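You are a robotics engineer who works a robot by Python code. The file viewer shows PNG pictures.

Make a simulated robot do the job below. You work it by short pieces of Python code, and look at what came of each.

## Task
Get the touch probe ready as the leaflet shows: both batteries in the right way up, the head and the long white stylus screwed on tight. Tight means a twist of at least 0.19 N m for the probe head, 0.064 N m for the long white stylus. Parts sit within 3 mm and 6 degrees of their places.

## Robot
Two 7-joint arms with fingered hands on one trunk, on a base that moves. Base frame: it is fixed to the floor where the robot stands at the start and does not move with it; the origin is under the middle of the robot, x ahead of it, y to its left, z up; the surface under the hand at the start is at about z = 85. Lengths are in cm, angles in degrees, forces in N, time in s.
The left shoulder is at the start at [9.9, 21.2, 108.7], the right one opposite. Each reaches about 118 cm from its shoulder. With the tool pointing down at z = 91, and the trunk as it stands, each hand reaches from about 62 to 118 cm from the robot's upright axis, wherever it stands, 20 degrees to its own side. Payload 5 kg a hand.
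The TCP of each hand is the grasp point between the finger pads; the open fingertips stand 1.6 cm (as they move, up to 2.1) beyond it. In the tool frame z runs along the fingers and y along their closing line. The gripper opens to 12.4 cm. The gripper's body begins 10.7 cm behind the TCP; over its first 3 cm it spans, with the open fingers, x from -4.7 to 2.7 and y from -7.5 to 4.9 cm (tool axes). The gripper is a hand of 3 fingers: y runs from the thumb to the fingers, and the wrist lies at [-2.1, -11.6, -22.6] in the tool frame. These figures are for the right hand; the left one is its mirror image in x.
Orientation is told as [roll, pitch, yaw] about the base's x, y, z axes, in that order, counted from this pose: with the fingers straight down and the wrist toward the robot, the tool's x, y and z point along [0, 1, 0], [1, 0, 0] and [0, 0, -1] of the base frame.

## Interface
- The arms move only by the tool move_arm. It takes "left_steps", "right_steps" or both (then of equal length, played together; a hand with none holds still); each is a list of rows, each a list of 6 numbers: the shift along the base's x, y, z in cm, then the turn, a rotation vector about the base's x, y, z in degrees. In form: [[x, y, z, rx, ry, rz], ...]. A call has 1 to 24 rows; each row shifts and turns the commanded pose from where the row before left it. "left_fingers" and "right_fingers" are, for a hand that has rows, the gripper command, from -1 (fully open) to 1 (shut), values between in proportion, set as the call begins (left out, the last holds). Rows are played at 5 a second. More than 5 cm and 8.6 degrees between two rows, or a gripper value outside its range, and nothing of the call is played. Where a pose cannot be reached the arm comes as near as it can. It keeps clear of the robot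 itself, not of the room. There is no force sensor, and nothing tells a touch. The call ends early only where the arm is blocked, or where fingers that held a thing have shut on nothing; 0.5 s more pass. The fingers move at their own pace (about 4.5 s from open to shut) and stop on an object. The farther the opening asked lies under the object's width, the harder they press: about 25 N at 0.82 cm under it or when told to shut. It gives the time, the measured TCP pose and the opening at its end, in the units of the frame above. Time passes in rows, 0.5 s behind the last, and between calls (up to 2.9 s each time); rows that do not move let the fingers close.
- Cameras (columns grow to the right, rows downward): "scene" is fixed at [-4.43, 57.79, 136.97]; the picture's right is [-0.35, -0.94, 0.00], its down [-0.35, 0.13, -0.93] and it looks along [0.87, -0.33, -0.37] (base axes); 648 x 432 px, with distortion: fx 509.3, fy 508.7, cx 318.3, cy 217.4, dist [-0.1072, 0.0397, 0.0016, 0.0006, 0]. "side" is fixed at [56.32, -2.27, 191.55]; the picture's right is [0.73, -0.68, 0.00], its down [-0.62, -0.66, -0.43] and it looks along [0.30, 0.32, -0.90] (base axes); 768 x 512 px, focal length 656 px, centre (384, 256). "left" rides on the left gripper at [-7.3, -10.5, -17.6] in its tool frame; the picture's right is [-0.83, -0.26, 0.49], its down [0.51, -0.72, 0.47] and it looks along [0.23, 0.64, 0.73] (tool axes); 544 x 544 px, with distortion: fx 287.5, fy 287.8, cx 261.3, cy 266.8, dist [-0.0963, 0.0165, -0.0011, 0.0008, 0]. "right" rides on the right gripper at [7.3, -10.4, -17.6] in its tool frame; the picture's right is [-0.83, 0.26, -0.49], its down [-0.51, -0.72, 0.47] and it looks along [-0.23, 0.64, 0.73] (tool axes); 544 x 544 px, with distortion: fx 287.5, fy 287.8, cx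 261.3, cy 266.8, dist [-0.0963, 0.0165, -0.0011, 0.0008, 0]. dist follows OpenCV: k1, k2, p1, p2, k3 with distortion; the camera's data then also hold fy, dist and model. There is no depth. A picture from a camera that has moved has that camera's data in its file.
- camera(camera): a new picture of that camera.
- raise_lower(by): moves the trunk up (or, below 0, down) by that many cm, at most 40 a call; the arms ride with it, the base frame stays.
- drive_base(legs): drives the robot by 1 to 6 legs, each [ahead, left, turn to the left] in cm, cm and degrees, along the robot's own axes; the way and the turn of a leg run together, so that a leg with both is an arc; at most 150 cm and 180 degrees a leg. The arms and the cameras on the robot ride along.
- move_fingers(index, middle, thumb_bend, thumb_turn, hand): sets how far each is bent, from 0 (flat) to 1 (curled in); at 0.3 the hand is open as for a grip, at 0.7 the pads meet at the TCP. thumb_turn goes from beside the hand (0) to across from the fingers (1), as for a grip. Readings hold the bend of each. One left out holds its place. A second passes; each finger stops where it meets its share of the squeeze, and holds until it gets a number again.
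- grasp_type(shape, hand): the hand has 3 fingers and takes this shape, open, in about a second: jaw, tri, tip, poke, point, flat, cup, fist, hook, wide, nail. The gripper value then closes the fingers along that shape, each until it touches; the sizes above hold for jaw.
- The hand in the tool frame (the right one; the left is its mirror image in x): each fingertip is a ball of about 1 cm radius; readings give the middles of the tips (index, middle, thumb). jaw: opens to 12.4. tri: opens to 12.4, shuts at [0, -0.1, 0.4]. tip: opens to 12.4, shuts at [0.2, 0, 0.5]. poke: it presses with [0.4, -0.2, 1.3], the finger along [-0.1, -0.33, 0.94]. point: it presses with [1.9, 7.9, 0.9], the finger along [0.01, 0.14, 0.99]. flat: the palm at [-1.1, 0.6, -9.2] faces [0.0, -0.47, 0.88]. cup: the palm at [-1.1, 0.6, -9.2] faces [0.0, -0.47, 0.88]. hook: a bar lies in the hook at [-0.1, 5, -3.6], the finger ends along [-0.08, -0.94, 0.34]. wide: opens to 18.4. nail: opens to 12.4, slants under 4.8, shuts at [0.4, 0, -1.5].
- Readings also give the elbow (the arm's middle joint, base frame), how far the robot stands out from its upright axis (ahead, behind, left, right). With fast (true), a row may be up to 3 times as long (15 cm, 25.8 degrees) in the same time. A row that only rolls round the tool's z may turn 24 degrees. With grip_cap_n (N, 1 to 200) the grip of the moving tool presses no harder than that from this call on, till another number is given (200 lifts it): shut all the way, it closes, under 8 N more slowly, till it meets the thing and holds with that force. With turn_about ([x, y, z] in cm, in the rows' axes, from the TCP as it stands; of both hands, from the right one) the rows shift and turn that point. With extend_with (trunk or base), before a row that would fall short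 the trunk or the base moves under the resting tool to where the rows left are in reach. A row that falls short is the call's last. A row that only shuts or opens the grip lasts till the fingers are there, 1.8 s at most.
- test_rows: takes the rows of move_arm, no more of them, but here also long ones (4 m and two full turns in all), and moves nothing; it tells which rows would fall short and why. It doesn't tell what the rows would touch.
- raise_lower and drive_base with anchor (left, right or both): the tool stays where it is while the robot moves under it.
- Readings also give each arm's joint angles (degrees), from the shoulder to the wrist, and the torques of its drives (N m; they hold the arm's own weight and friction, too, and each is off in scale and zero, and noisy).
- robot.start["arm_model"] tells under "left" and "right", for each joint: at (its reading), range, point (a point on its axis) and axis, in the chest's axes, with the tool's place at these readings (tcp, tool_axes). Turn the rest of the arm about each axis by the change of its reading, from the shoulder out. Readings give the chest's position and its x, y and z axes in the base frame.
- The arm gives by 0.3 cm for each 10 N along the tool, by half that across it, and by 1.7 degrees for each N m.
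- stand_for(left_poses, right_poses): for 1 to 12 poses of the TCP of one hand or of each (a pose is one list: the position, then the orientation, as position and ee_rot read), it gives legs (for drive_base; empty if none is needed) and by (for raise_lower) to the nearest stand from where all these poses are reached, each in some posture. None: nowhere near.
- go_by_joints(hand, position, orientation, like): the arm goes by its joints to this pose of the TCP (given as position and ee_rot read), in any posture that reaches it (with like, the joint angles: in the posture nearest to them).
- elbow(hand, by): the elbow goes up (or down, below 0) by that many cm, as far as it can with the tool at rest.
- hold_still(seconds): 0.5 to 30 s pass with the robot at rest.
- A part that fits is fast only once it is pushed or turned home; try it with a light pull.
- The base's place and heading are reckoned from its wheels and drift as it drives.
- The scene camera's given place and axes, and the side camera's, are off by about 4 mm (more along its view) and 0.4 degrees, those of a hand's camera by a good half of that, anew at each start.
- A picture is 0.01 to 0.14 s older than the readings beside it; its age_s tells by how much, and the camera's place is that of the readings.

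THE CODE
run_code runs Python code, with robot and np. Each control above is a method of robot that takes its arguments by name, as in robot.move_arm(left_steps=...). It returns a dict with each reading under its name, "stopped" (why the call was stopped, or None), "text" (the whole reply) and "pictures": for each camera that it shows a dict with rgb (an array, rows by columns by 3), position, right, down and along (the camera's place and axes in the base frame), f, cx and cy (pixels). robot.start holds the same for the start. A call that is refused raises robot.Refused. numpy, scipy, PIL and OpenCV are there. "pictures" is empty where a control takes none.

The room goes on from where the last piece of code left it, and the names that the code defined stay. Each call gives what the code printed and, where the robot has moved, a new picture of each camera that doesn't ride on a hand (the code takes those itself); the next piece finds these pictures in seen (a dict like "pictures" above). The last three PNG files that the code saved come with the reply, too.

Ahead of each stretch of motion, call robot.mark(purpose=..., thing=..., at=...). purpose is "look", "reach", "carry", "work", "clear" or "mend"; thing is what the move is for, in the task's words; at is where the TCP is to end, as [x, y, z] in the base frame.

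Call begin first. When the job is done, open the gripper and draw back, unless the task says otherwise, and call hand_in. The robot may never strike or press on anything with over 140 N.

Request:
begin()

```text
The code runs in /workdir/runs/start0.
time_s: 0.0
left_position: [60.55, 61.08, 111.96]
left_ee_rot: [0.0, 0.0, 0.0]
left_width: 12.34
left_shape: jaw
left_bend: [0.3, 0.3, 0.3, 0.97]
left_fingertips: [[-0.92, 7.11, 0.47], [1.63, 7.07, 0.48], [0.04, -7.19, 0.23]]
left_joint angles: [56.5, 87.1, 15.6, 103.0, 87.0, -89.6, 12.2]
left_joint torques: [15.07, 39.69, 13.41, 0.07, -0.45, 1.47, 0.23]
left_elbow: [13.72, 69.16, 108.56]
right_position: [69.25, 4.41, 114.88]
right_ee_rot: [0.1, 0.1, 0.0]
right_width: 12.35
right_shape: jaw
right_bend: [0.3, 0.3, 0.3, 0.97]
right_fingertips: [[0.96, 7.08, 0.4], [-1.58, 7.16, 0.44], [0.04, -7.25, 0.15]]
right_joint angles: [130.5, 20.7, -57.7, 107.1, 64.0, -115.2, 71.7]
right_joint torques: [49.26, -0.74, 24.71, -5.08, -0.52, 0.42, 0.09]
right_elbow: [55.42, -35.31, 114.12]
trunk travel left (down, up): [-27.5, 28.8]
robot x, y, heading: [-0.3, 0.03, 0.1]
stands out: [78.8, 29.7, 76.1, 43.8]
chest position: [8.32, -0.07, 109.72]
chest axes: [[0.8075, 0.0, -0.5898], [0.0, 1.0, 0.0], [0.5898, 0.0, 0.8075]]
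at 0 s; pictures: scene, side
```

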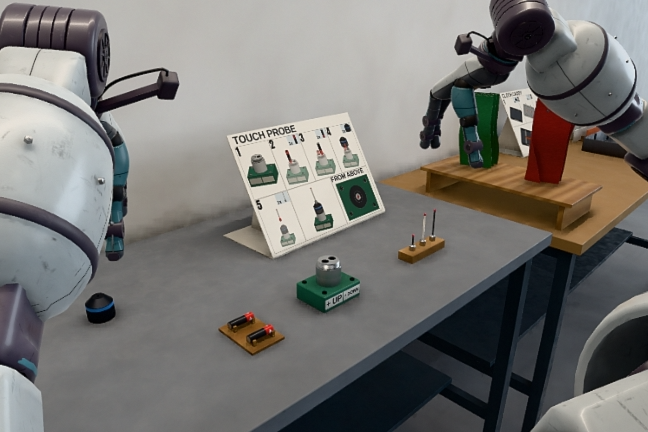

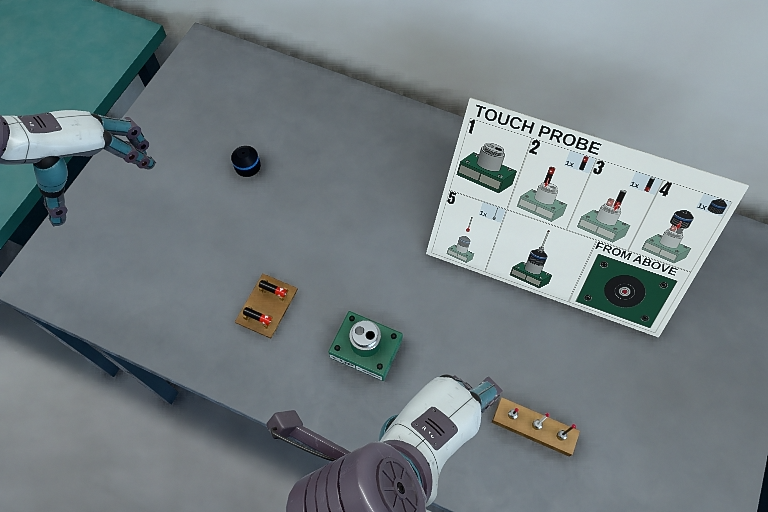

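```python
import cv2
from PIL import Image
print(robot.start.keys())
print(robot.start['text'])
print(robot.start['arm_model'])
P=robot.start['pictures']
for k,v in P.items():
    print(k,{a:b for a,b in v.items() if a!='rgb'})
def crop(pic,box,s,name):
    im=Image.fromarray(pic['rgb'].astype(np.uint8)).crop(box)
    im=im.resize((int(im.width*s),int(im.height*s)),Image.LANCZOS); im.save(name)
crop(P['side'],(415,85,760,345),4,'a.png')
crop(P['scene'],(210,100,460,365),5,'b.png')
crop(P['side'],(220,255,420,395),6,'c.png')
```

```text
dict_keys(['stopped', 'text', 'time_s', 'left_position', 'left_ee_rot', 'left_width', 'left_shape', 'left_bend', 'left_fingertips', 'left_joint angles', 'left_joint torques', 'left_elbow', 'right_position', 'right_ee_rot', 'right_width', 'right_shape', 'right_bend', 'right_fingertips', 'right_joint angles', 'right_joint torques', 'right_elbow', 'trunk travel left (down, up)', 'robot x, y, heading', 'stands out', 'chest position', 'chest axes', 'pictures', 'arm_model'])
time_s: 0.0
left_position: [60.55, 61.08, 111.96]
left_ee_rot: [0.0, 0.0, 0.0]
left_width: 12.34
left_shape: jaw
left_bend: [0.3, 0.3, 0.3, 0.97]
left_fingertips: [[-0.92, 7.11, 0.47], [1.63, 7.07, 0.48], [0.04, -7.19, 0.23]]
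left_joint angles: [56.5, 87.1, 15.6, 103.0, 87.0, -89.6, 12.2]
left_joint torques: [15.07, 39.69, 13.41, 0.07, -0.45, 1.47, 0.23]
left_elbow: [13.72, 69.16, 108.56]
right_position: [69.25, 4.41, 114.88]
right_ee_rot: [0.1, 0.1, 0.0]
right_width: 12.35
right_shape: jaw
right_bend: [0.3, 0.3, 0.3, 0.97]
right_fingertips: [[0.96, 7.08, 0.4], [-1.58, 7.16, 0.44], [0.04, -7.25, 0.15]]
right_joint angles: [130.5, 20.7, -57.7, 107.1, 64.0, -115.2, 71.7]
right_joint torques: [49.26, -0.74, 24.71, -5.08, -0.52, 0.42, 0.09]
right_elbow: [55.42, -35.31, 114.12]
trunk travel left (down, up): [-27.5, 28.8]
robot x, y, heading: [-0.3, 0.03, 0.1]
stands out: [78.8, 29.7, 76.1, 43.8]
chest position: [8.32, -0.07, 109.72]
chest axes: [[0.8075, 0.0, -0.5898], [0.0, 1.0, 0.0], [0.5898, 0.0, 0.8075]]
{'left': {'at': [56.48, 87.07, 15.6, 103.04, 87.02, -89.57, 12.24], 'range': [[-66.0, 170.0], [-23.0, 147.0], [-147.0, 147.0], [2.0, 144.0], [-164.0, 164.0], [-115.0, 115.0], [-172.0, 172.0]], 'point': [[2.0, 12.79, 0.0], [2.0, 21.17, 0.0], [2.61, 35.51, -0.4], [5.14, 69.0, 2.07], [9.64, 69.51, 15.93], [18.37, 63.14, 43.94], [23.63, 63.14, 42.35]], 'axis': [[0.0, -1.0, 0.0], [0.5522, 0.0, 0.8337], [-0.0425, -0.9987, 0.0282], [0.9504, -0.0492, -0.3071], [-0.2905, 0.2121, -0.9331], [-0.0615, -0.9773, -0.203], [-0.9571, 0.0, 0.2899]], 'slides': [False, False, False, False, False, False, False], 'tcp': [41.02, 61.01, 32.57], 'tool_axes': [[0.0, 1.0, 0.0], [0.8075, 0.0, 0.5899], [0.5899, 0.0, -0.8075]]}, 'right': {'at': [130.49, 20.72, -57.67, 107.12, 63.98, -115.16, 71.73], 'range': [[-66.0, 170.0], [-23.0, 147.0], [-147.0, 147.0], [2.0, 144.0], [-164.0, 164.0], [-115.0, 115.0], [-172.0, 172.0]], 'point': [[2.0, -12.8, 0.0], [2.0, -21.17, 0.0], [12.21, -26.25, 8.72], [35.6, -35.26, 31.21], [33.34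, -23.49, 39.52], [23.61, 2.32, 51.39], [28.87, 2.31, 49.79]], 'axis': [[0.0, -1.0, 0.0], [0.6493, 0.0, -0.7606], [0.7114, -0.3537, 0.6073], [-0.6925, -0.5002, 0.5198], [-0.324, 0.8595, 0.3954], [0.2755, -0.3141, 0.9085], [0.9569, -0.0004, -0.2903]], 'slides': [False, False, False, False, False, False, False], 'tcp': [46.26, 4.44, 40.0], 'tool_axes': [[0.0006, 1.0, 0.0005], [0.8077, -0.0008, 0.5895], [0.5895, 0.0001, -0.8077]]}}
scene {'position': array([ -4.43,  57.79, 136.97]), 'right': array([-0.3539, -0.9353,  0.    ]), 'down': array([-0.3451,  0.1306, -0.9294]), 'along': array([ 0.8693, -0.3289, -0.369 ]), 'f': 509.3, 'cx': 318.3, 'cy': 217.4, 'fy': 508.7, 'dist': array([-0.1072,  0.0397,  0.0016,  0.0006,  0.    ]), 'model': 'radial', 'age_s': 0.092}
right {'position': array([ 58.66,  11.74, 132.52]), 'right': array([ 0.2623, -0.8306,  0.4912]), 'down': array([-0.7234, -0.5062, -0.4694]), 'along': array([ 0.6386, -0.2323, -0.7337]), 'f': 287.5, 'cx': 261.3, 'cy': 266.8, 'fy': 287.8, 'dist': array([-0.0963,  0.0165, -0.0011,  0.0008,  0.    ]), 'model': 'radial', 'age_s': 0.071}
left {'position': array([ 50.1 ,  53.66, 129.52]), 'right': array([-0.2627, -0.8305, -0.4911]), 'down': array([-0.7215,  0.507 , -0.4715]), 'along': array([ 0.6406,  0.2305, -0.7325]), 'f': 287.5, 'cx': 261.3, 'cy': 266.8, 'fy': 287.8, 'dist': array([-0.0963,  0.0165, -0.0011,  0.0008,  0.    ]), 'model': 'radial', 'age_s': 0.101}
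side {'position': array([ 56.32,  -2.27, 191.55]), 'right': array([ 0.7307, -0.6827,  0.    ]), 'down': array([-0.6154, -0.6587, -0.4328]), 'along': array([ 0.2955,  0.3163, -0.9015]), 'f': 656.5, 'cx': 384.0, 'cy': 256.0, 'age_s': 0.08}
at 0 s; pictures: a.png, b.png, c.png
```

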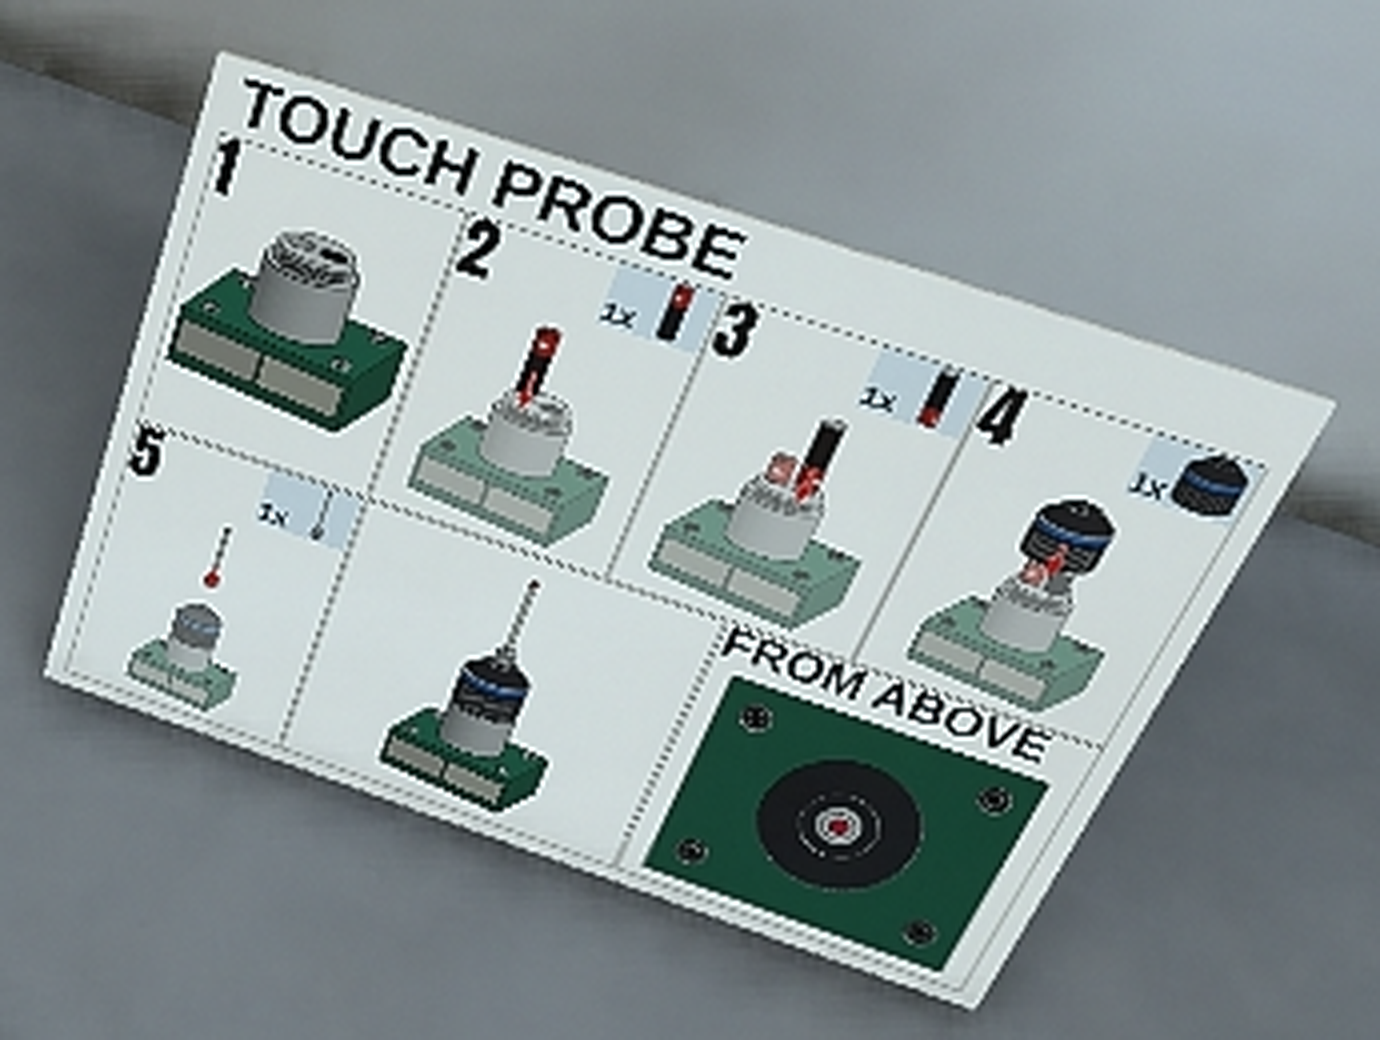

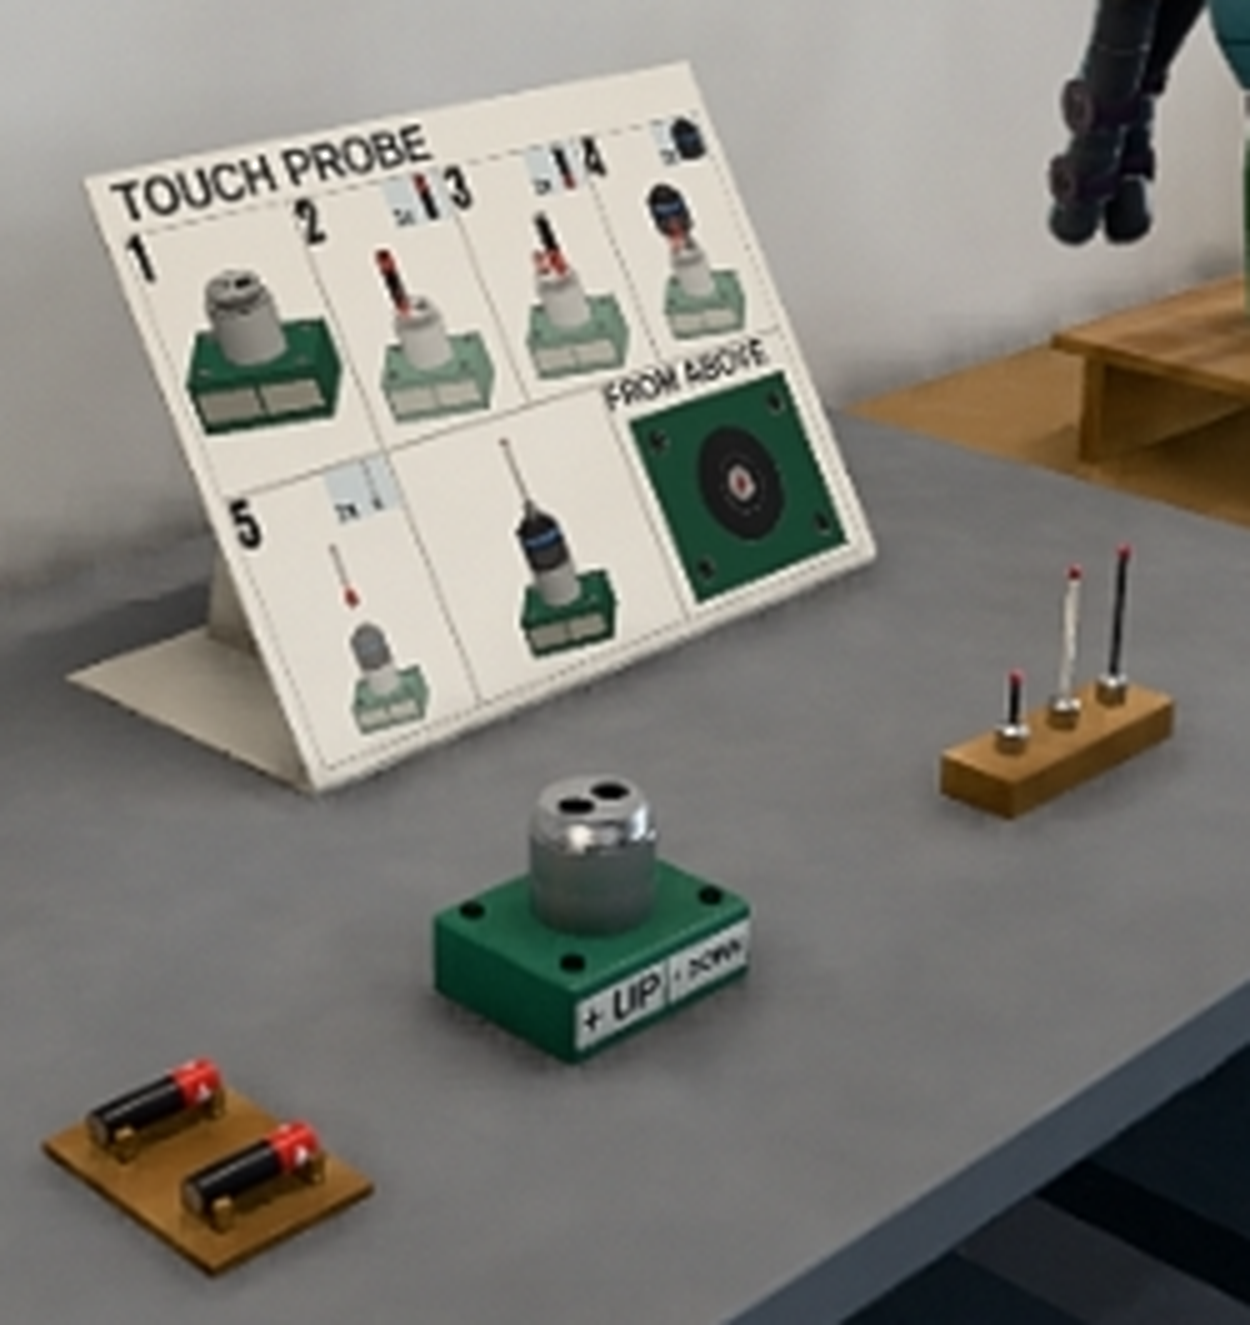

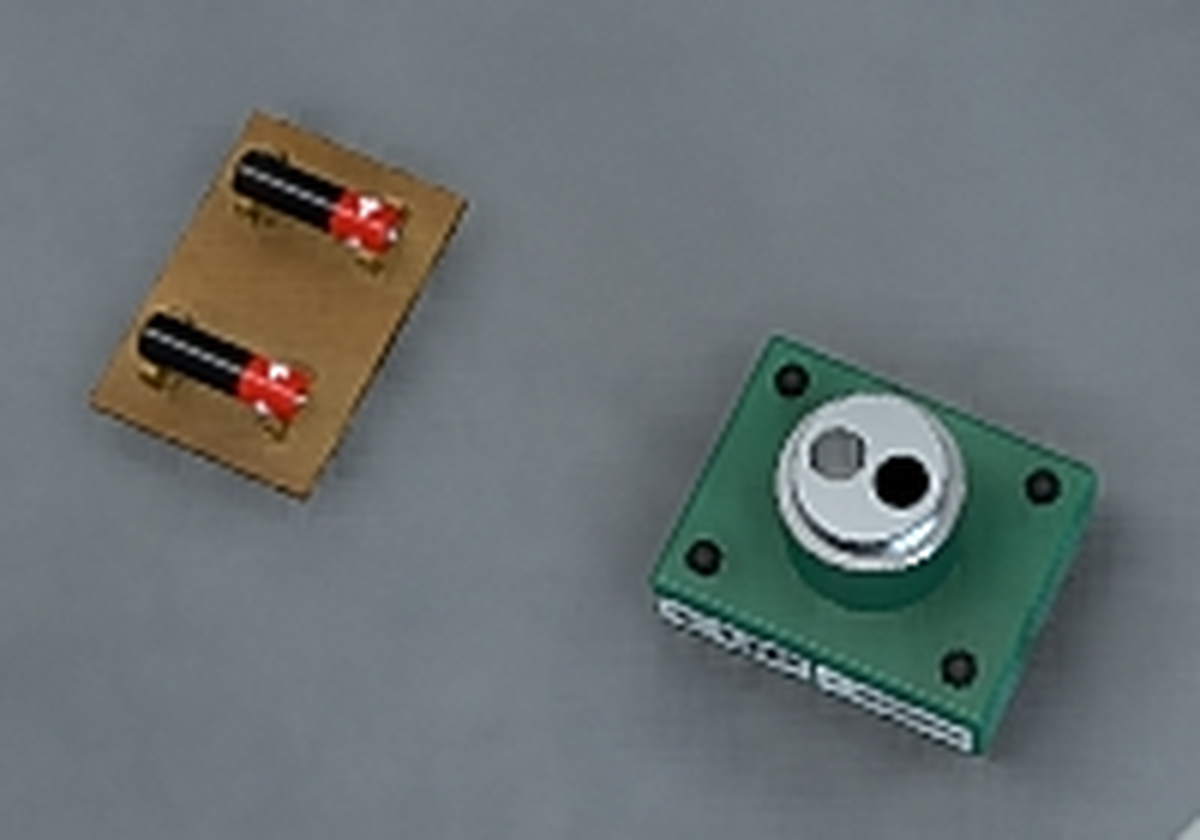

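```python
from scipy.spatial.transform import Rotation as Rot
np.set_printoptions(precision=2,suppress=True,linewidth=160)
def Kd(p):
    K=np.array([[p['f'],0,p['cx']],[0,p.get('fy',p['f']),p['cy']],[0,0,1.]]); d=np.array(p.get('dist',np.zeros(5)),float)
    return K,d
def Rc(p): return np.array([p['right'],p['down'],p['along']],float)
def ray(p,uv):
    K,d=Kd(p)
    n=cv2.undistortPointsIter(np.array([[uv]],float),K,d,None,None,(cv2.TERM_CRITERIA_COUNT|cv2.TERM_CRITERIA_EPS,100,1e-10))[0,0]
    v=Rc(p).T@np.array([n[0],n[1],1]); return np.array(p['position'],float),v/np.linalg.norm(v)
def proj(p,X):
    X=np.atleast_2d(np.array(X,float)); K,d=Kd(p)
    c=(X-p['position'])@Rc(p).T
    uv=cv2.projectPoints(c,np.zeros(3),np.zeros(3),K,d)[0][:,0]
    return uv
def onz(p,uv,z):
    o,v=ray(p,uv); return o+v*(z-o[2])/v[2]
def tri(obs):
    A=np.zeros((3,3));b=np.zeros(3);rs=[]
    for p,uv in obs:
        o,v=ray(p,uv);M=np.eye(3)-np.outer(v,v);A+=M;b+=M@o;rs.append((M,o))
    X=np.linalg.solve(A,b); return X,[round(float(np.linalg.norm(M@(X-o))),2) for M,o in rs]
sc=P['scene'];sd=P['side']
B=lambda x,y:(210+x/5,100+y/5)
C=lambda x,y:(220+x/6,255+y/6)
for n,a,b in [('holeL',B(575,806),C(836,453)),('holeR',B(610,791),C(902,481)),('boltFL',B(572,962),C(703,557)),('boltBL',B(471,909),C(791,380)),('boltFR',B(710,895),C(958,668)),
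  ('trayFL',B(213,1270),C(91,403)),('trayFR',B(373,1186),C(305,497)),('trayBL',B(42,1143),C(256,112))]:
    print(n,*tri([(sc,a),(sd,b)]))
crop(P['left'],(0,0,544,544),2,'a.png');crop(P['right'],(0,0,544,544),2,'b.png')
```

```text
holeL [76.91 25.51 93.14] [0.13, 0.13]
holeR [77.66 23.76 93.13] [0.13, 0.13]
boltFL [73.23 27.05 88.59] [0.13, 0.13]
boltBL [78.39 29.24 88.61] [0.16, 0.16]
boltFR [76.19 20.05 88.59] [0.13, 0.13]
trayFL [64.01 43.38 85.21] [0.12, 0.12]
trayFR [66.71 37.   85.22] [0.12, 0.12]
trayBL [73.14 47.32 85.3 ] [0.16, 0.16]
at 0 s; pictures: a.png, b.png
```

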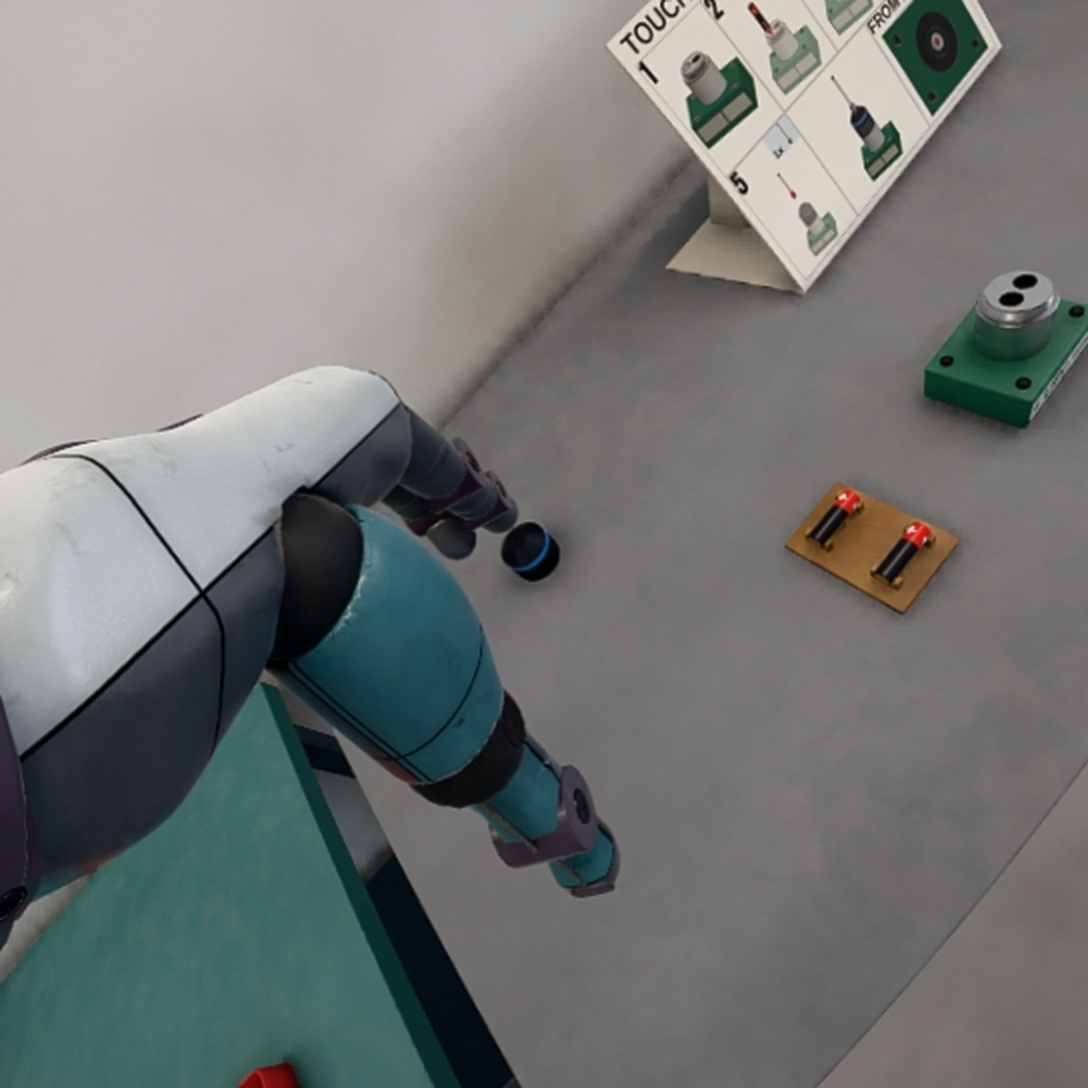

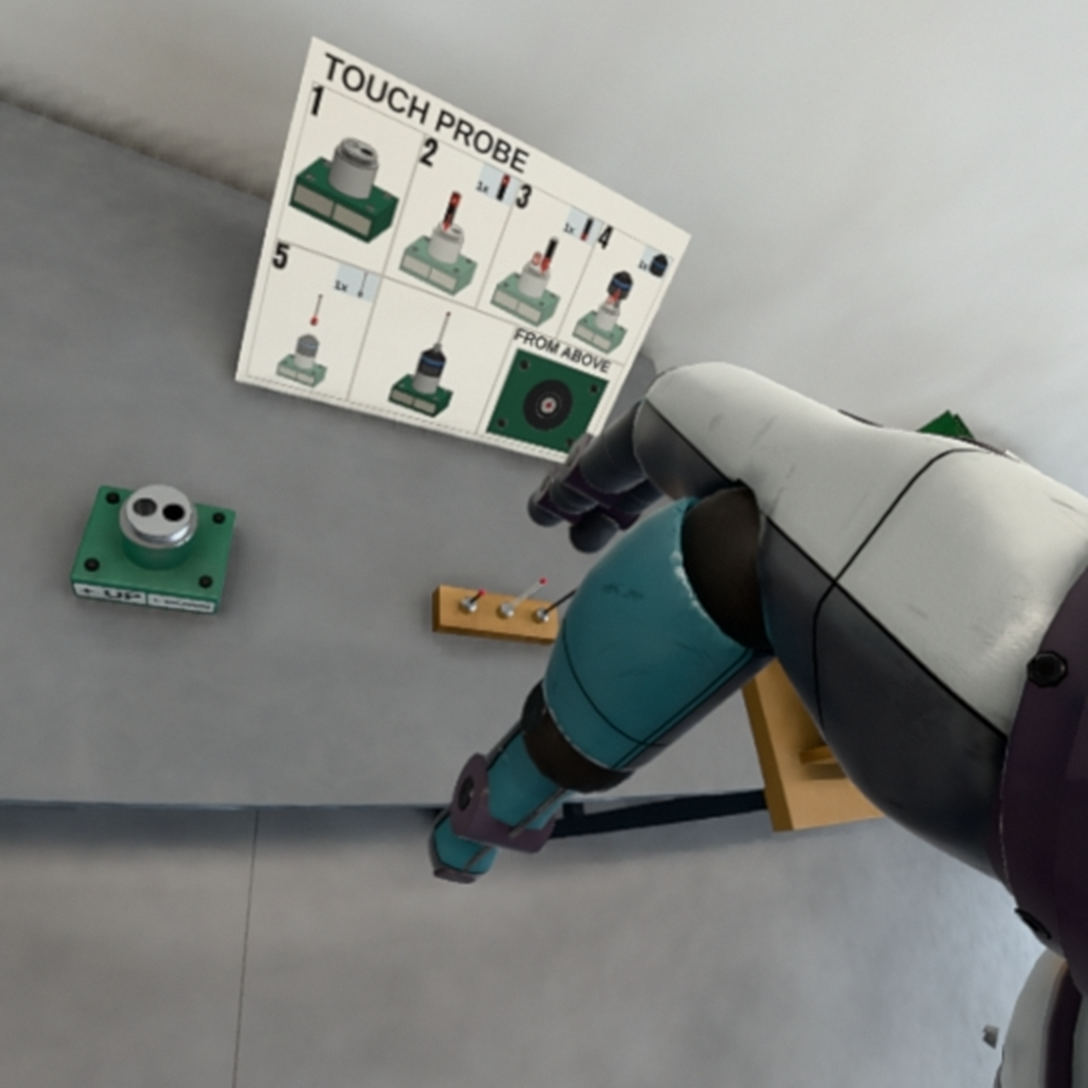

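```python
from PIL import ImageDraw
def zoom(pic,c,r,s=None,marks=(),gamma=1.0,size=600):
    # c centre px, r half size; ticks in pixel coords (pixel index coordinates, edge convention)
    x0,y0=int(round(c[0]-r)),int(round(c[1]-r)); n=2*r; s=size/n
    a=(255*(pic['rgb']/255.)**gamma).astype(np.uint8)
    im=Image.fromarray(a).crop((x0,y0,x0+n,y0+n)).resize((size,size),Image.BICUBIC)
    d=ImageDraw.Draw(im); st=5 if n<=60 else (10 if n<=130 else 20)
    for x in range((x0//st+1)*st,x0+n,st):
        d.line([((x-x0)*s,0),((x-x0)*s,6)],fill='yellow'); d.text(((x-x0)*s-8,7),str(x),fill='yellow')
    for y in range((y0//st+1)*st,y0+n,st):
        d.line([(0,(y-y0)*s),(6,(y-y0)*s)],fill='yellow'); d.text((8,(y-y0)*s-5),str(y),fill='yellow')
    for m in marks:
        pts,col=m
        uv=proj(pic,pts)
        for u,v in uv:
            X,Y=(u-x0)*s,(v-y0)*s; d.ellipse([X-1,Y-1,X+1,Y+1],fill=col)
    return im
def sheet(ims,name,cols=3):
    w,h=ims[0].size; rows=(len(ims)+cols-1)//cols
    S=Image.new('RGB',(w*min(cols,len(ims)),h*rows))
    for i,im in enumerate(ims): S.paste(im,((i%cols)*w,(i//cols)*h))
    S.save(name)
L0=P['left'];R0=P['right']
sheet([zoom(sc,(100,308),25,gamma=.55),zoom(sd,(246,161),25,gamma=.55),zoom(L0,(265,275),25,gamma=.55),zoom(sc,(328,272),25,gamma=.8),zoom(sd,(365,338),25),zoom(R0,(79,262),25)],'a.png')
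sheet([zoom(sc,(422,236),32),zoom(sd,(536,426),48),zoom(R0,(250,305),36)],'b.png')
sheet([zoom(sc,(252,332),36,gamma=.7),zoom(sd,(266,305),36,gamma=.7),zoom(L0,(436,273),45,gamma=.7)],'c.png')
```

```text
at 0 s; pictures: a.png, b.png, c.png
```

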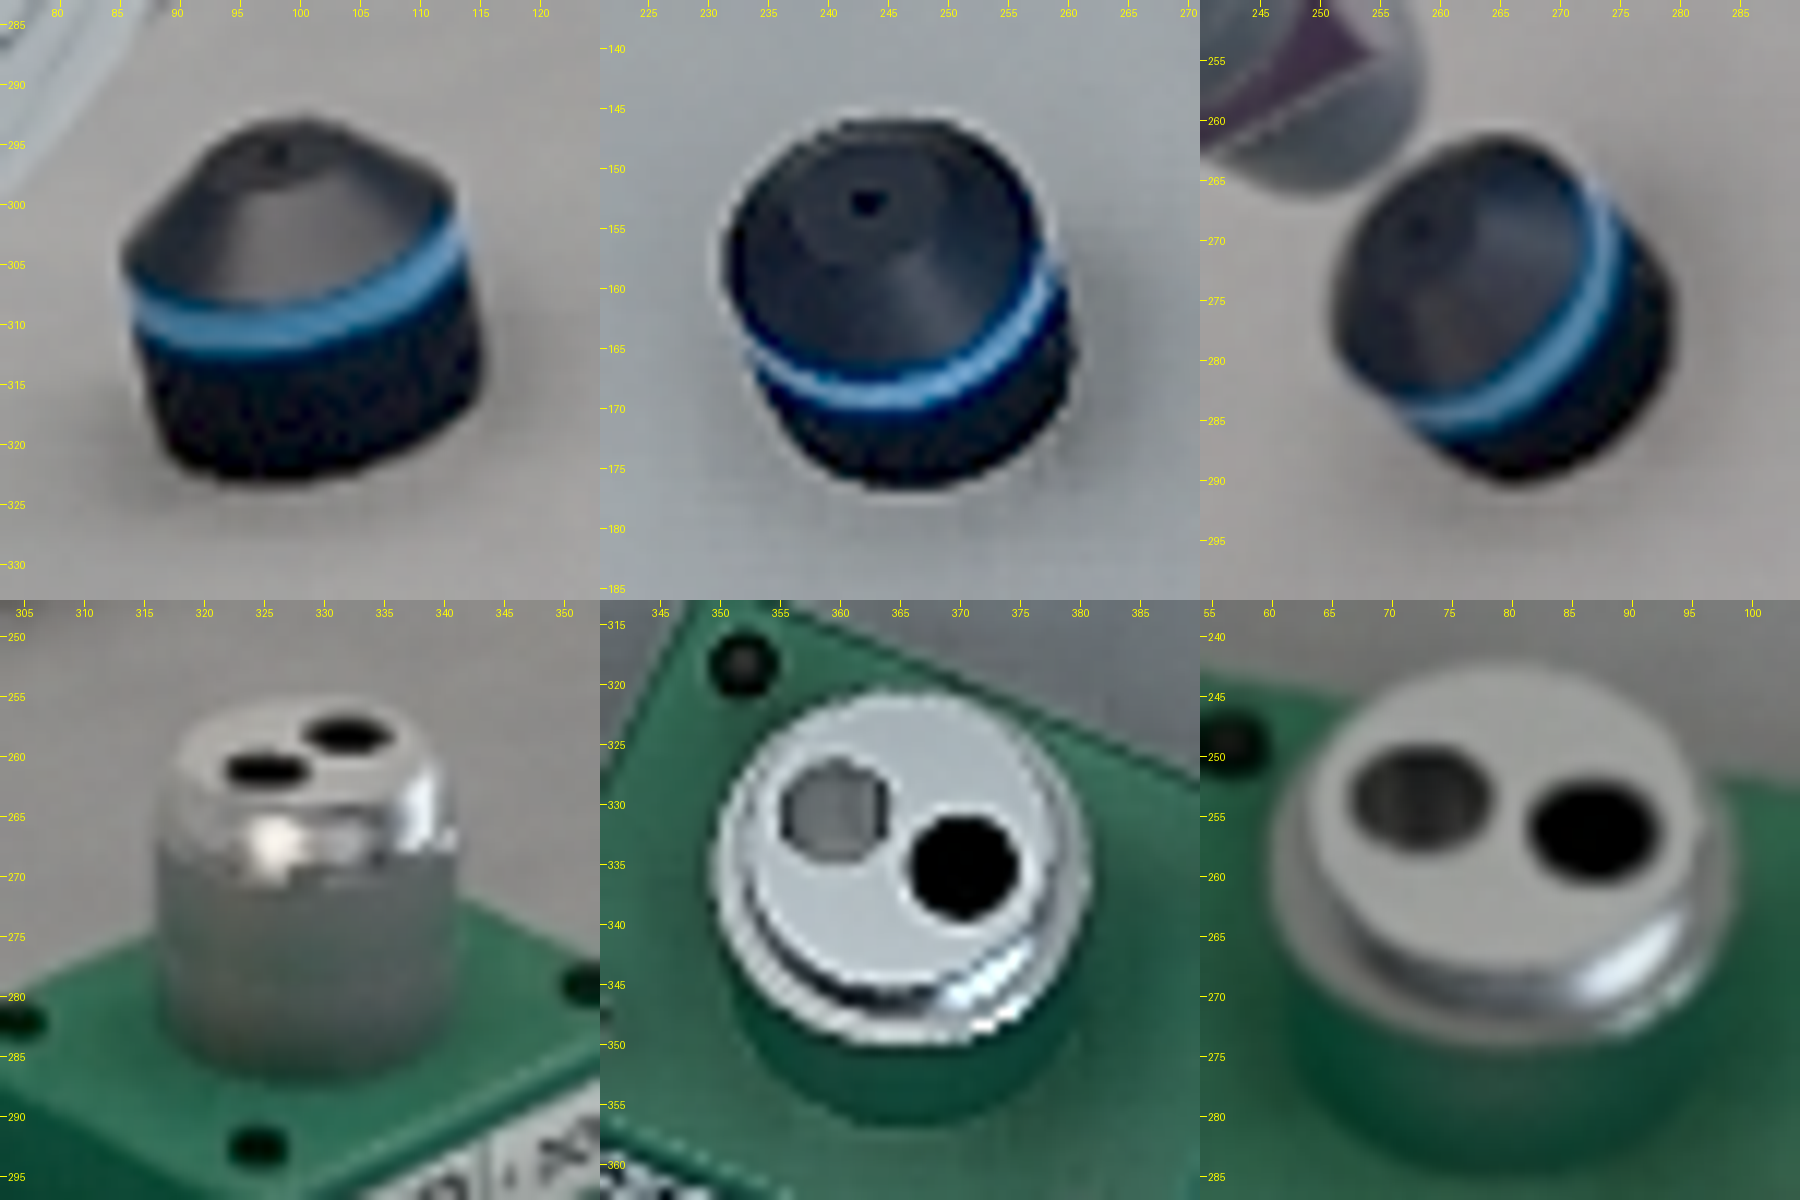

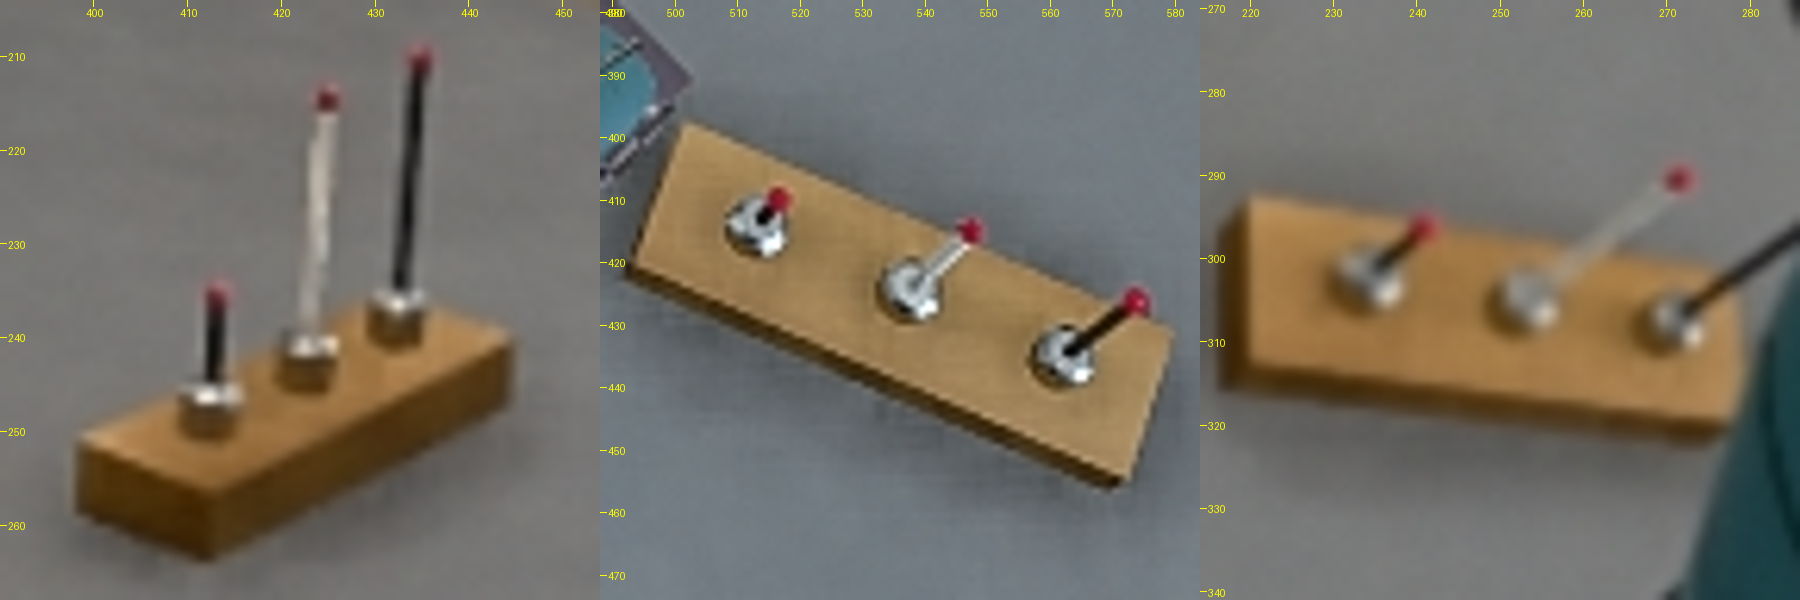

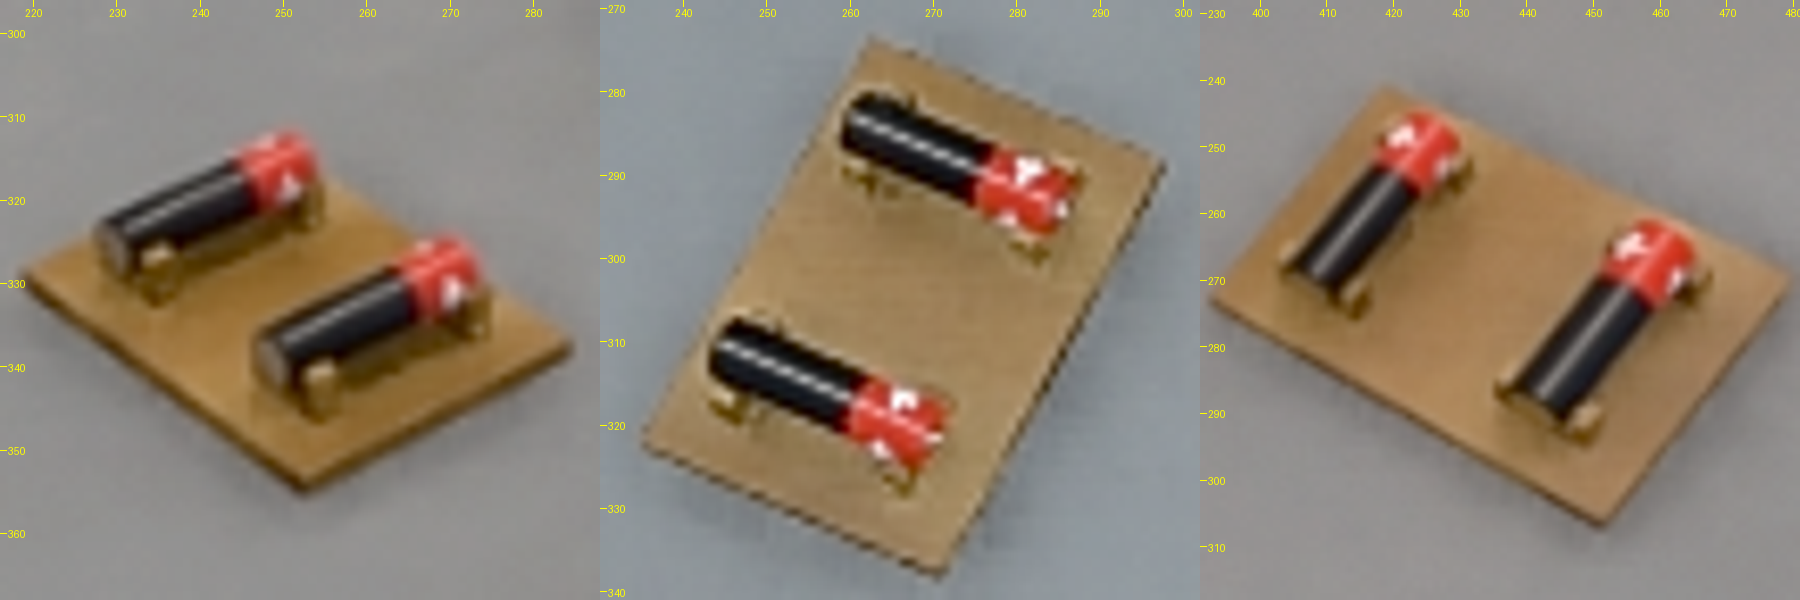

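```python
from scipy.optimize import least_squares
from scipy import ndimage as ndi
def blob(pic,uv,r=5,mode='dark',frac=0.5):
    S=8; x0,y0=int(uv[0]-r),int(uv[1]-r); n=2*r+1
    a=np.array(Image.fromarray(pic['rgb'].astype(np.uint8)).crop((x0,y0,x0+n,y0+n))).astype(np.float32)
    g={'dark':-a[...,1],'red':a[...,0]-a[...,1]}[mode]
    g=cv2.resize(g,None,fx=S,fy=S,interpolation=cv2.INTER_LINEAR)
    cx,cy=int((uv[0]-x0)*S),int((uv[1]-y0)*S)
    fg=np.percentile(g[cy-S:cy+S+1,cx-S:cx+S+1],70); bg=np.median(np.r_[g[0],g[-1],g[:,0],g[:,-1]])
    m=ndi.binary_fill_holes(g>bg+frac*(fg-bg)); l,_=ndi.label(m); k=l[cy,cx]
    if k==0: return None,0
    yy,xx=np.nonzero(l==k)
    return np.array([x0+(xx.mean()+.5)/S,y0+(yy.mean()+.5)/S]),len(xx)/S/S
OBS=[]  # cam, pic, name, uv, sigma
def add(cam,pic,name,uv,r=None,mode='dark',sig=0.2):
    if r:
        u,a=blob(pic,uv,r,mode); print(cam,name,np.array(uv),u,round(a,1))
        if u is None or np.linalg.norm(u-uv)>1.8: print('  skipped'); return
        uv=u
    OBS.append((cam,pic,name,np.array(uv,float),sig))
for cam,pic,d in [('scene',sc,dict(hL=(325.2,261.2),hR=(332,258.3),bFL=B(572,962),bBL=B(471,909),bFR=B(710,895))),
                  ('side',sd,dict(hL=(359.5,330.6),hR=(370.2,335.2),bFL=C(703,557),bBL=C(791,380),bFR=C(958,668),bBR=C(1042,486))),
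                  ('left',L0,dict(hL=(505.5,149.5),hR=(512.5,140.5),bFL=(511.5,191.7),bBL=(473.3,180.3),bFR=(538,155.7))),
                  ('right',R0,dict(hL=(72.4,253.5),hR=(86.8,256.3),bFL=(45.7,282.5),bBL=(56.3,249),bFR=(102.7,290.7),bBR=(109.3,259)))]:
    for n,uv in d.items(): add(cam,pic,n,uv,r=(7 if n[0]=='h' and cam!='scene' else 4))
add('scene',sc,'ballW',(424.9,214.6),3,'red',.3);add('side',sd,'ballW',(547.3,415),3,'red',.3);add('right',R0,'ballW',(271.4,290.6),3,'red',.3)
add('scene',sc,'ballS',(413.1,235.6),3,'red',.3);add('side',sd,'ballS',(516.6,409.8),sig=.4);add('right',R0,'ballS',(240.9,296.3),sig=.4)
add('scene',sc,'ballK',(434.8,210.2),3,'red',.3);add('side',sd,'ballK',(573.6,426.3),3,'red',.3)
add('scene',sc,'headtop',(98.1,295.8),sig=.3);add('side',sd,'headtop',(243.2,152.8),sig=.3);add('left',L0,'headtop',(258.3,269),sig=.4)
add('scene',sc,'tFL',(252.5,353.6),sig=.6);add('side',sd,'tFL',(235,321.8),sig=.6);add('left',L0,'tFL',(451.8,306),sig=.6)
add('scene',sc,'tFR',(285,336.8),sig=.6);add('side',sd,'tFR',(271,338),sig=.6);add('left',L0,'tFR',(479.5,269.5),sig=.6)
add('scene',sc,'tBL',(218.2,328.6),sig=.6);add('side',sd,'tBL',(262.5,273.2),sig=.6);add('left',L0,'tBL',(392.3,272),sig=.6)
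add('side',sd,'tBR',(298,288.3),sig=.6);add('left',L0,'tBR',(418.5,240.2),sig=.6)
CAMS=['scene','side','left','right']; OFF={c:np.zeros(6) for c in CAMS}; PT={}
def corr(pic,cam,off=None):
    o=OFF[cam] if off is None else off
    raw=pic.get('raw',pic)
    R=Rc(raw); U,_,Vt=np.linalg.svd(R); R=U@Vt
    q=dict(raw); q['raw']=raw; q['position']=np.array(raw['position'])+R.T@o[:3]
    R2=Rot.from_rotvec(np.radians(o[3:])).as_matrix()@R
    q['right'],q['down'],q['along']=R2; return q
def bundle(verbose=True):
    names=sorted({o[2] for o in OBS if sum(p[2]==o[2] for p in OBS)>1})
    obs=[o for o in OBS if o[2] in names]
    pics={}
    for o in obs: pics.setdefault(id(o[1].get('raw',o[1])),[]).append(o)
    hp=[k for k,v in pics.items() if v[0][0] in('left','right')]
    X0=[PT.get(n) if n in PT else tri([(o[1],o[3]) for o in obs if o[2]==n])[0] for n in names]
    x0=np.r_[np.concatenate([OFF[c] for c in CAMS]),np.ravel(X0),np.zeros(6*len(hp))]
    sg=np.r_[[.4,.4,.7,.4,.4,.4]*2,[.2,.2,.3,.22,.22,.22]*2]*0.7; nn=24+3*len(names)
    def f(x):
        r=[x[:24]/sg,x[nn:]/np.tile([.03,.03,.03,.05,.05,.05],len(hp))]; X=x[24:nn].reshape(-1,3)
        for k,v in pics.items():
            c=v[0][0]; off=x[6*CAMS.index(c):6*CAMS.index(c)+6]
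            if k in hp: off=off+x[nn+6*hp.index(k):nn+6*hp.index(k)+6]
            uv=proj(corr(v[0][1],c,off),X[[names.index(o[2]) for o in v]])
            r.append(((uv-np.array([o[3] for o in v]))/np.array([o[4] for o in v])[:,None]).ravel())
        return np.concatenate(r)
    s=least_squares(f,x0,loss='soft_l1',f_scale=2)
    for i,c in enumerate(CAMS): OFF[c]=s.x[6*i:6*i+6]
    for i,n in enumerate(names): PT[n]=s.x[24+3*i:27+3*i]
    if verbose:
        print('rms',np.sqrt(np.mean(s.fun**2)),'max',np.abs(s.fun).max())
        for c in CAMS: print(c,OFF[c])
        for n in names: print(n,PT[n])
bundle()
```

```text
scene hL [325.2 261.2] [325.17 261.33] 16.1
scene hR [332.  258.3] [332.   258.32] 14.9
scene bFL [324.4 292.4] [324.54 292.61] 13.5
scene bBL [304.2 281.8] [304.49 282.19] 13.0
scene bFR [352. 279.] [352.06 279.21] 14.1
side hL [359.5 330.6] [359.62 330.67] 66.2
side hR [370.2 335.2] [370.27 335.32] 61.0
side bFL [337.17 347.83] [337.42 348.05] 30.7
side bBL [351.83 318.33] [352.02 318.63] 28.2
side bFR [379.67 366.33] [379.81 366.44] 34.4
side bBR [393.67 336.  ] [393.74 336.24] 30.4
left hL [505.5 149.5] [505.81 149.64] 62.7
left hR [512.5 140.5] [512.54 140.87] 61.0
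left bFL [511.5 191.7] [511.73 191.74] 39.2
left bBL [473.3 180.3] [473.41 180.64] 31.1
left bFR [538.  155.7] [538.25 155.91] 37.7
right hL [ 72.4 253.5] [ 72.49 253.57] 83.4
right hR [ 86.8 256.3] [ 86.84 256.32] 73.2
right bFL [ 45.7 282.5] [ 46.1 282.5] 40.9
right bBL [ 56.3 249. ] [ 56.58 249.21] 32.2
right bFR [102.7 290.7] [102.73 290.97] 34.2
right bBR [109.3 259. ] [109.3  259.21] 28.4
scene ballW [424.9 214.6] [424.97 214.47] 9.4
side ballW [547.3 415. ] [547.53 415.09] 11.2
right ballW [271.4 290.6] [271.78 290.47] 10.9
scene ballS [413.1 235.6] [413.33 235.45] 9.7
scene ballK [434.8 210.2] [434.9  210.18] 9.5
side ballK [573.6 426.3] [573.72 426.47] 11.3
rms 0.23364528927579847 max 0.622691326868979
scene [ 0.06  0.03  0.3   0.05 -0.1  -0.07]
side [ 0.05  0.01  0.02 -0.04 -0.05 -0.  ]
left [-0.08 -0.03  0.05 -0.03  0.07  0.04]
right [-0.01  0.08 -0.06  0.07  0.01  0.09]
bBL [78.51 29.06 88.4 ]
bBR [81.47 22.08 88.37]
bFL [73.35 26.88 88.4 ]
bFR [76.3 19.9 88.4]
ballK [89.66 -7.3  94.53]
ballS [86.57  0.09 90.5 ]
ballW [88.12 -3.62 94.53]
hL [77.04 25.32 92.98]
hR [77.75 23.62 92.98]
headtop [85.41 67.18 89.26]
tBL [73.28 47.17 85.28]
tBR [76.02 40.68 85.28]
tFL [64.09 43.23 85.26]
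tFR [66.84 36.84 85.15]
at 0 s; pictures: none, as the robot has not moved
```

```python
def circ(c,r,ax=(0,0,1),n=40):
    ax=np.array(ax,float);ax/=np.linalg.norm(ax);u=np.cross(ax,[1,0.1,0.03]);u/=np.linalg.norm(u);v=np.cross(ax,u)
    t=np.linspace(0,2*np.pi,n,endpoint=False)[:,None]; return np.array(c)+r*(np.cos(t)*u+np.sin(t)*v)
scc,sdc,L0c,R0c=corr(sc,'scene'),corr(sd,'side'),corr(L0,'left'),corr(R0,'right')
# red band centres
b1r,e=tri([(scc,(268.8,329.3)),(sdc,(265.8,319.5)),(L0c,(458.4,267.6))]);print(b1r,e)
b2r,e=tri([(scc,(249.5,316.5)),(sdc,(280.9,291.8)),(L0c,(423.8,251))]);print(b2r,e)
b1m,e=tri([(scc,(249,339.8)),(sdc,(244.8,310.5)),(L0c,(442,288.7))]);print(b1m,e)
b2m,e=tri([(scc,(230,326)),(sdc,(260.5,283.3)),(L0c,(408.2,270))]);print(b2m,e)
ea=np.array([np.cos(np.radians(23)),np.sin(np.radians(23)),0]); eb=np.array([-ea[1],ea[0],0]); ez=np.array([0,0,1.])
BC=(PT['hL']+PT['hR'])/2
sb,e=tri([(scc,(423,240.6)),(sdc,(538.3,423.6)),(R0c,(253.8,304.2))]);print('stylus base top',sb,e)
print('block',tri([(scc,(398.2,250.6)),(sdc,(501.5,397.3)),(R0c,(220,292.3))]),tri([(scc,(412.6,256.3)),(sdc,(493.2,420)),(R0c,(220,312.3))]))
print('holder foot',tri([(scc,B(578,1062)),(L0c,(511.5,214))]))
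H=PT['headtop']
mh=[(circ([H[0],H[1],85.0],2.4),'red'),(circ([H[0],H[1],87.8],2.4),'lime'),(circ([H[0],H[1],89.25],1.15),'yellow')]
mb=[(circ(BC,2.0),'red'),(circ(BC-[0,0,.8],2.4),'lime'),(circ([BC[0],BC[1],88.3],2.4),'yellow'),(circ(PT['hL'],.75),'cyan'),(circ(PT['hR'],.75),'cyan')]
sheet([zoom(scc,(100,308),25,gamma=.55,marks=mh),zoom(sdc,(246,161),25,gamma=.55,marks=mh),zoom(L0c,(265,275),25,gamma=.55,marks=mh),zoom(scc,(328,272),25,gamma=.8,marks=mb),zoom(sdc,(365,338),25,marks=mb),zoom(R0c,(79,262),25,marks=mb)],'a.png')
mm=[]
for r in (b1r,b2r):
    mm+=[(circ(r-eb*.75,.7,eb),'lime'),(circ(r+eb*.75,.7,eb),'cyan'),(circ(r+eb*4.15,.7,eb),'yellow')]
sheet([zoom(scc,(252,332),30,gamma=.7,marks=mm),zoom(sdc,(266,305),30,gamma=.7,marks=mm),zoom(L0c,(436,270),38,gamma=.7,marks=mm)],'c.png')
W=PT['ballW']; ms=[(circ([W[0],W[1],87.0],.75),'red'),(circ([W[0],W[1],88.0],.75),'lime'),(circ(W,.25),'cyan')]
sheet([zoom(scc,(422,231),20,marks=ms),zoom(sdc,(540,422),20,marks=ms),zoom(R0c,(260,300),20,marks=ms)],'b.png')
```

```text
[68.05 39.38 86.6 ] [0.08, 0.08, 0.03]
[73.12 41.55 86.63] [0.09, 0.1, 0.03]
[66.49 43.15 86.46] [0.09, 0.08, 0.12]
[71.61 45.3  86.49] [0.09, 0.06, 0.12]
stylus base top [88.17 -3.61 87.95] [0.07, 0.05, 0.04]
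block (array([87.43,  3.2 , 86.85]), [0.04, 0.03, 0.02]) (array([83.77,  1.64, 86.79]), [0.02, 0.02, 0.03])
holder foot (array([72.09, 27.26, 84.81]), [0.13, 0.13])
at 0 s; pictures: a.png, c.png, b.png
```

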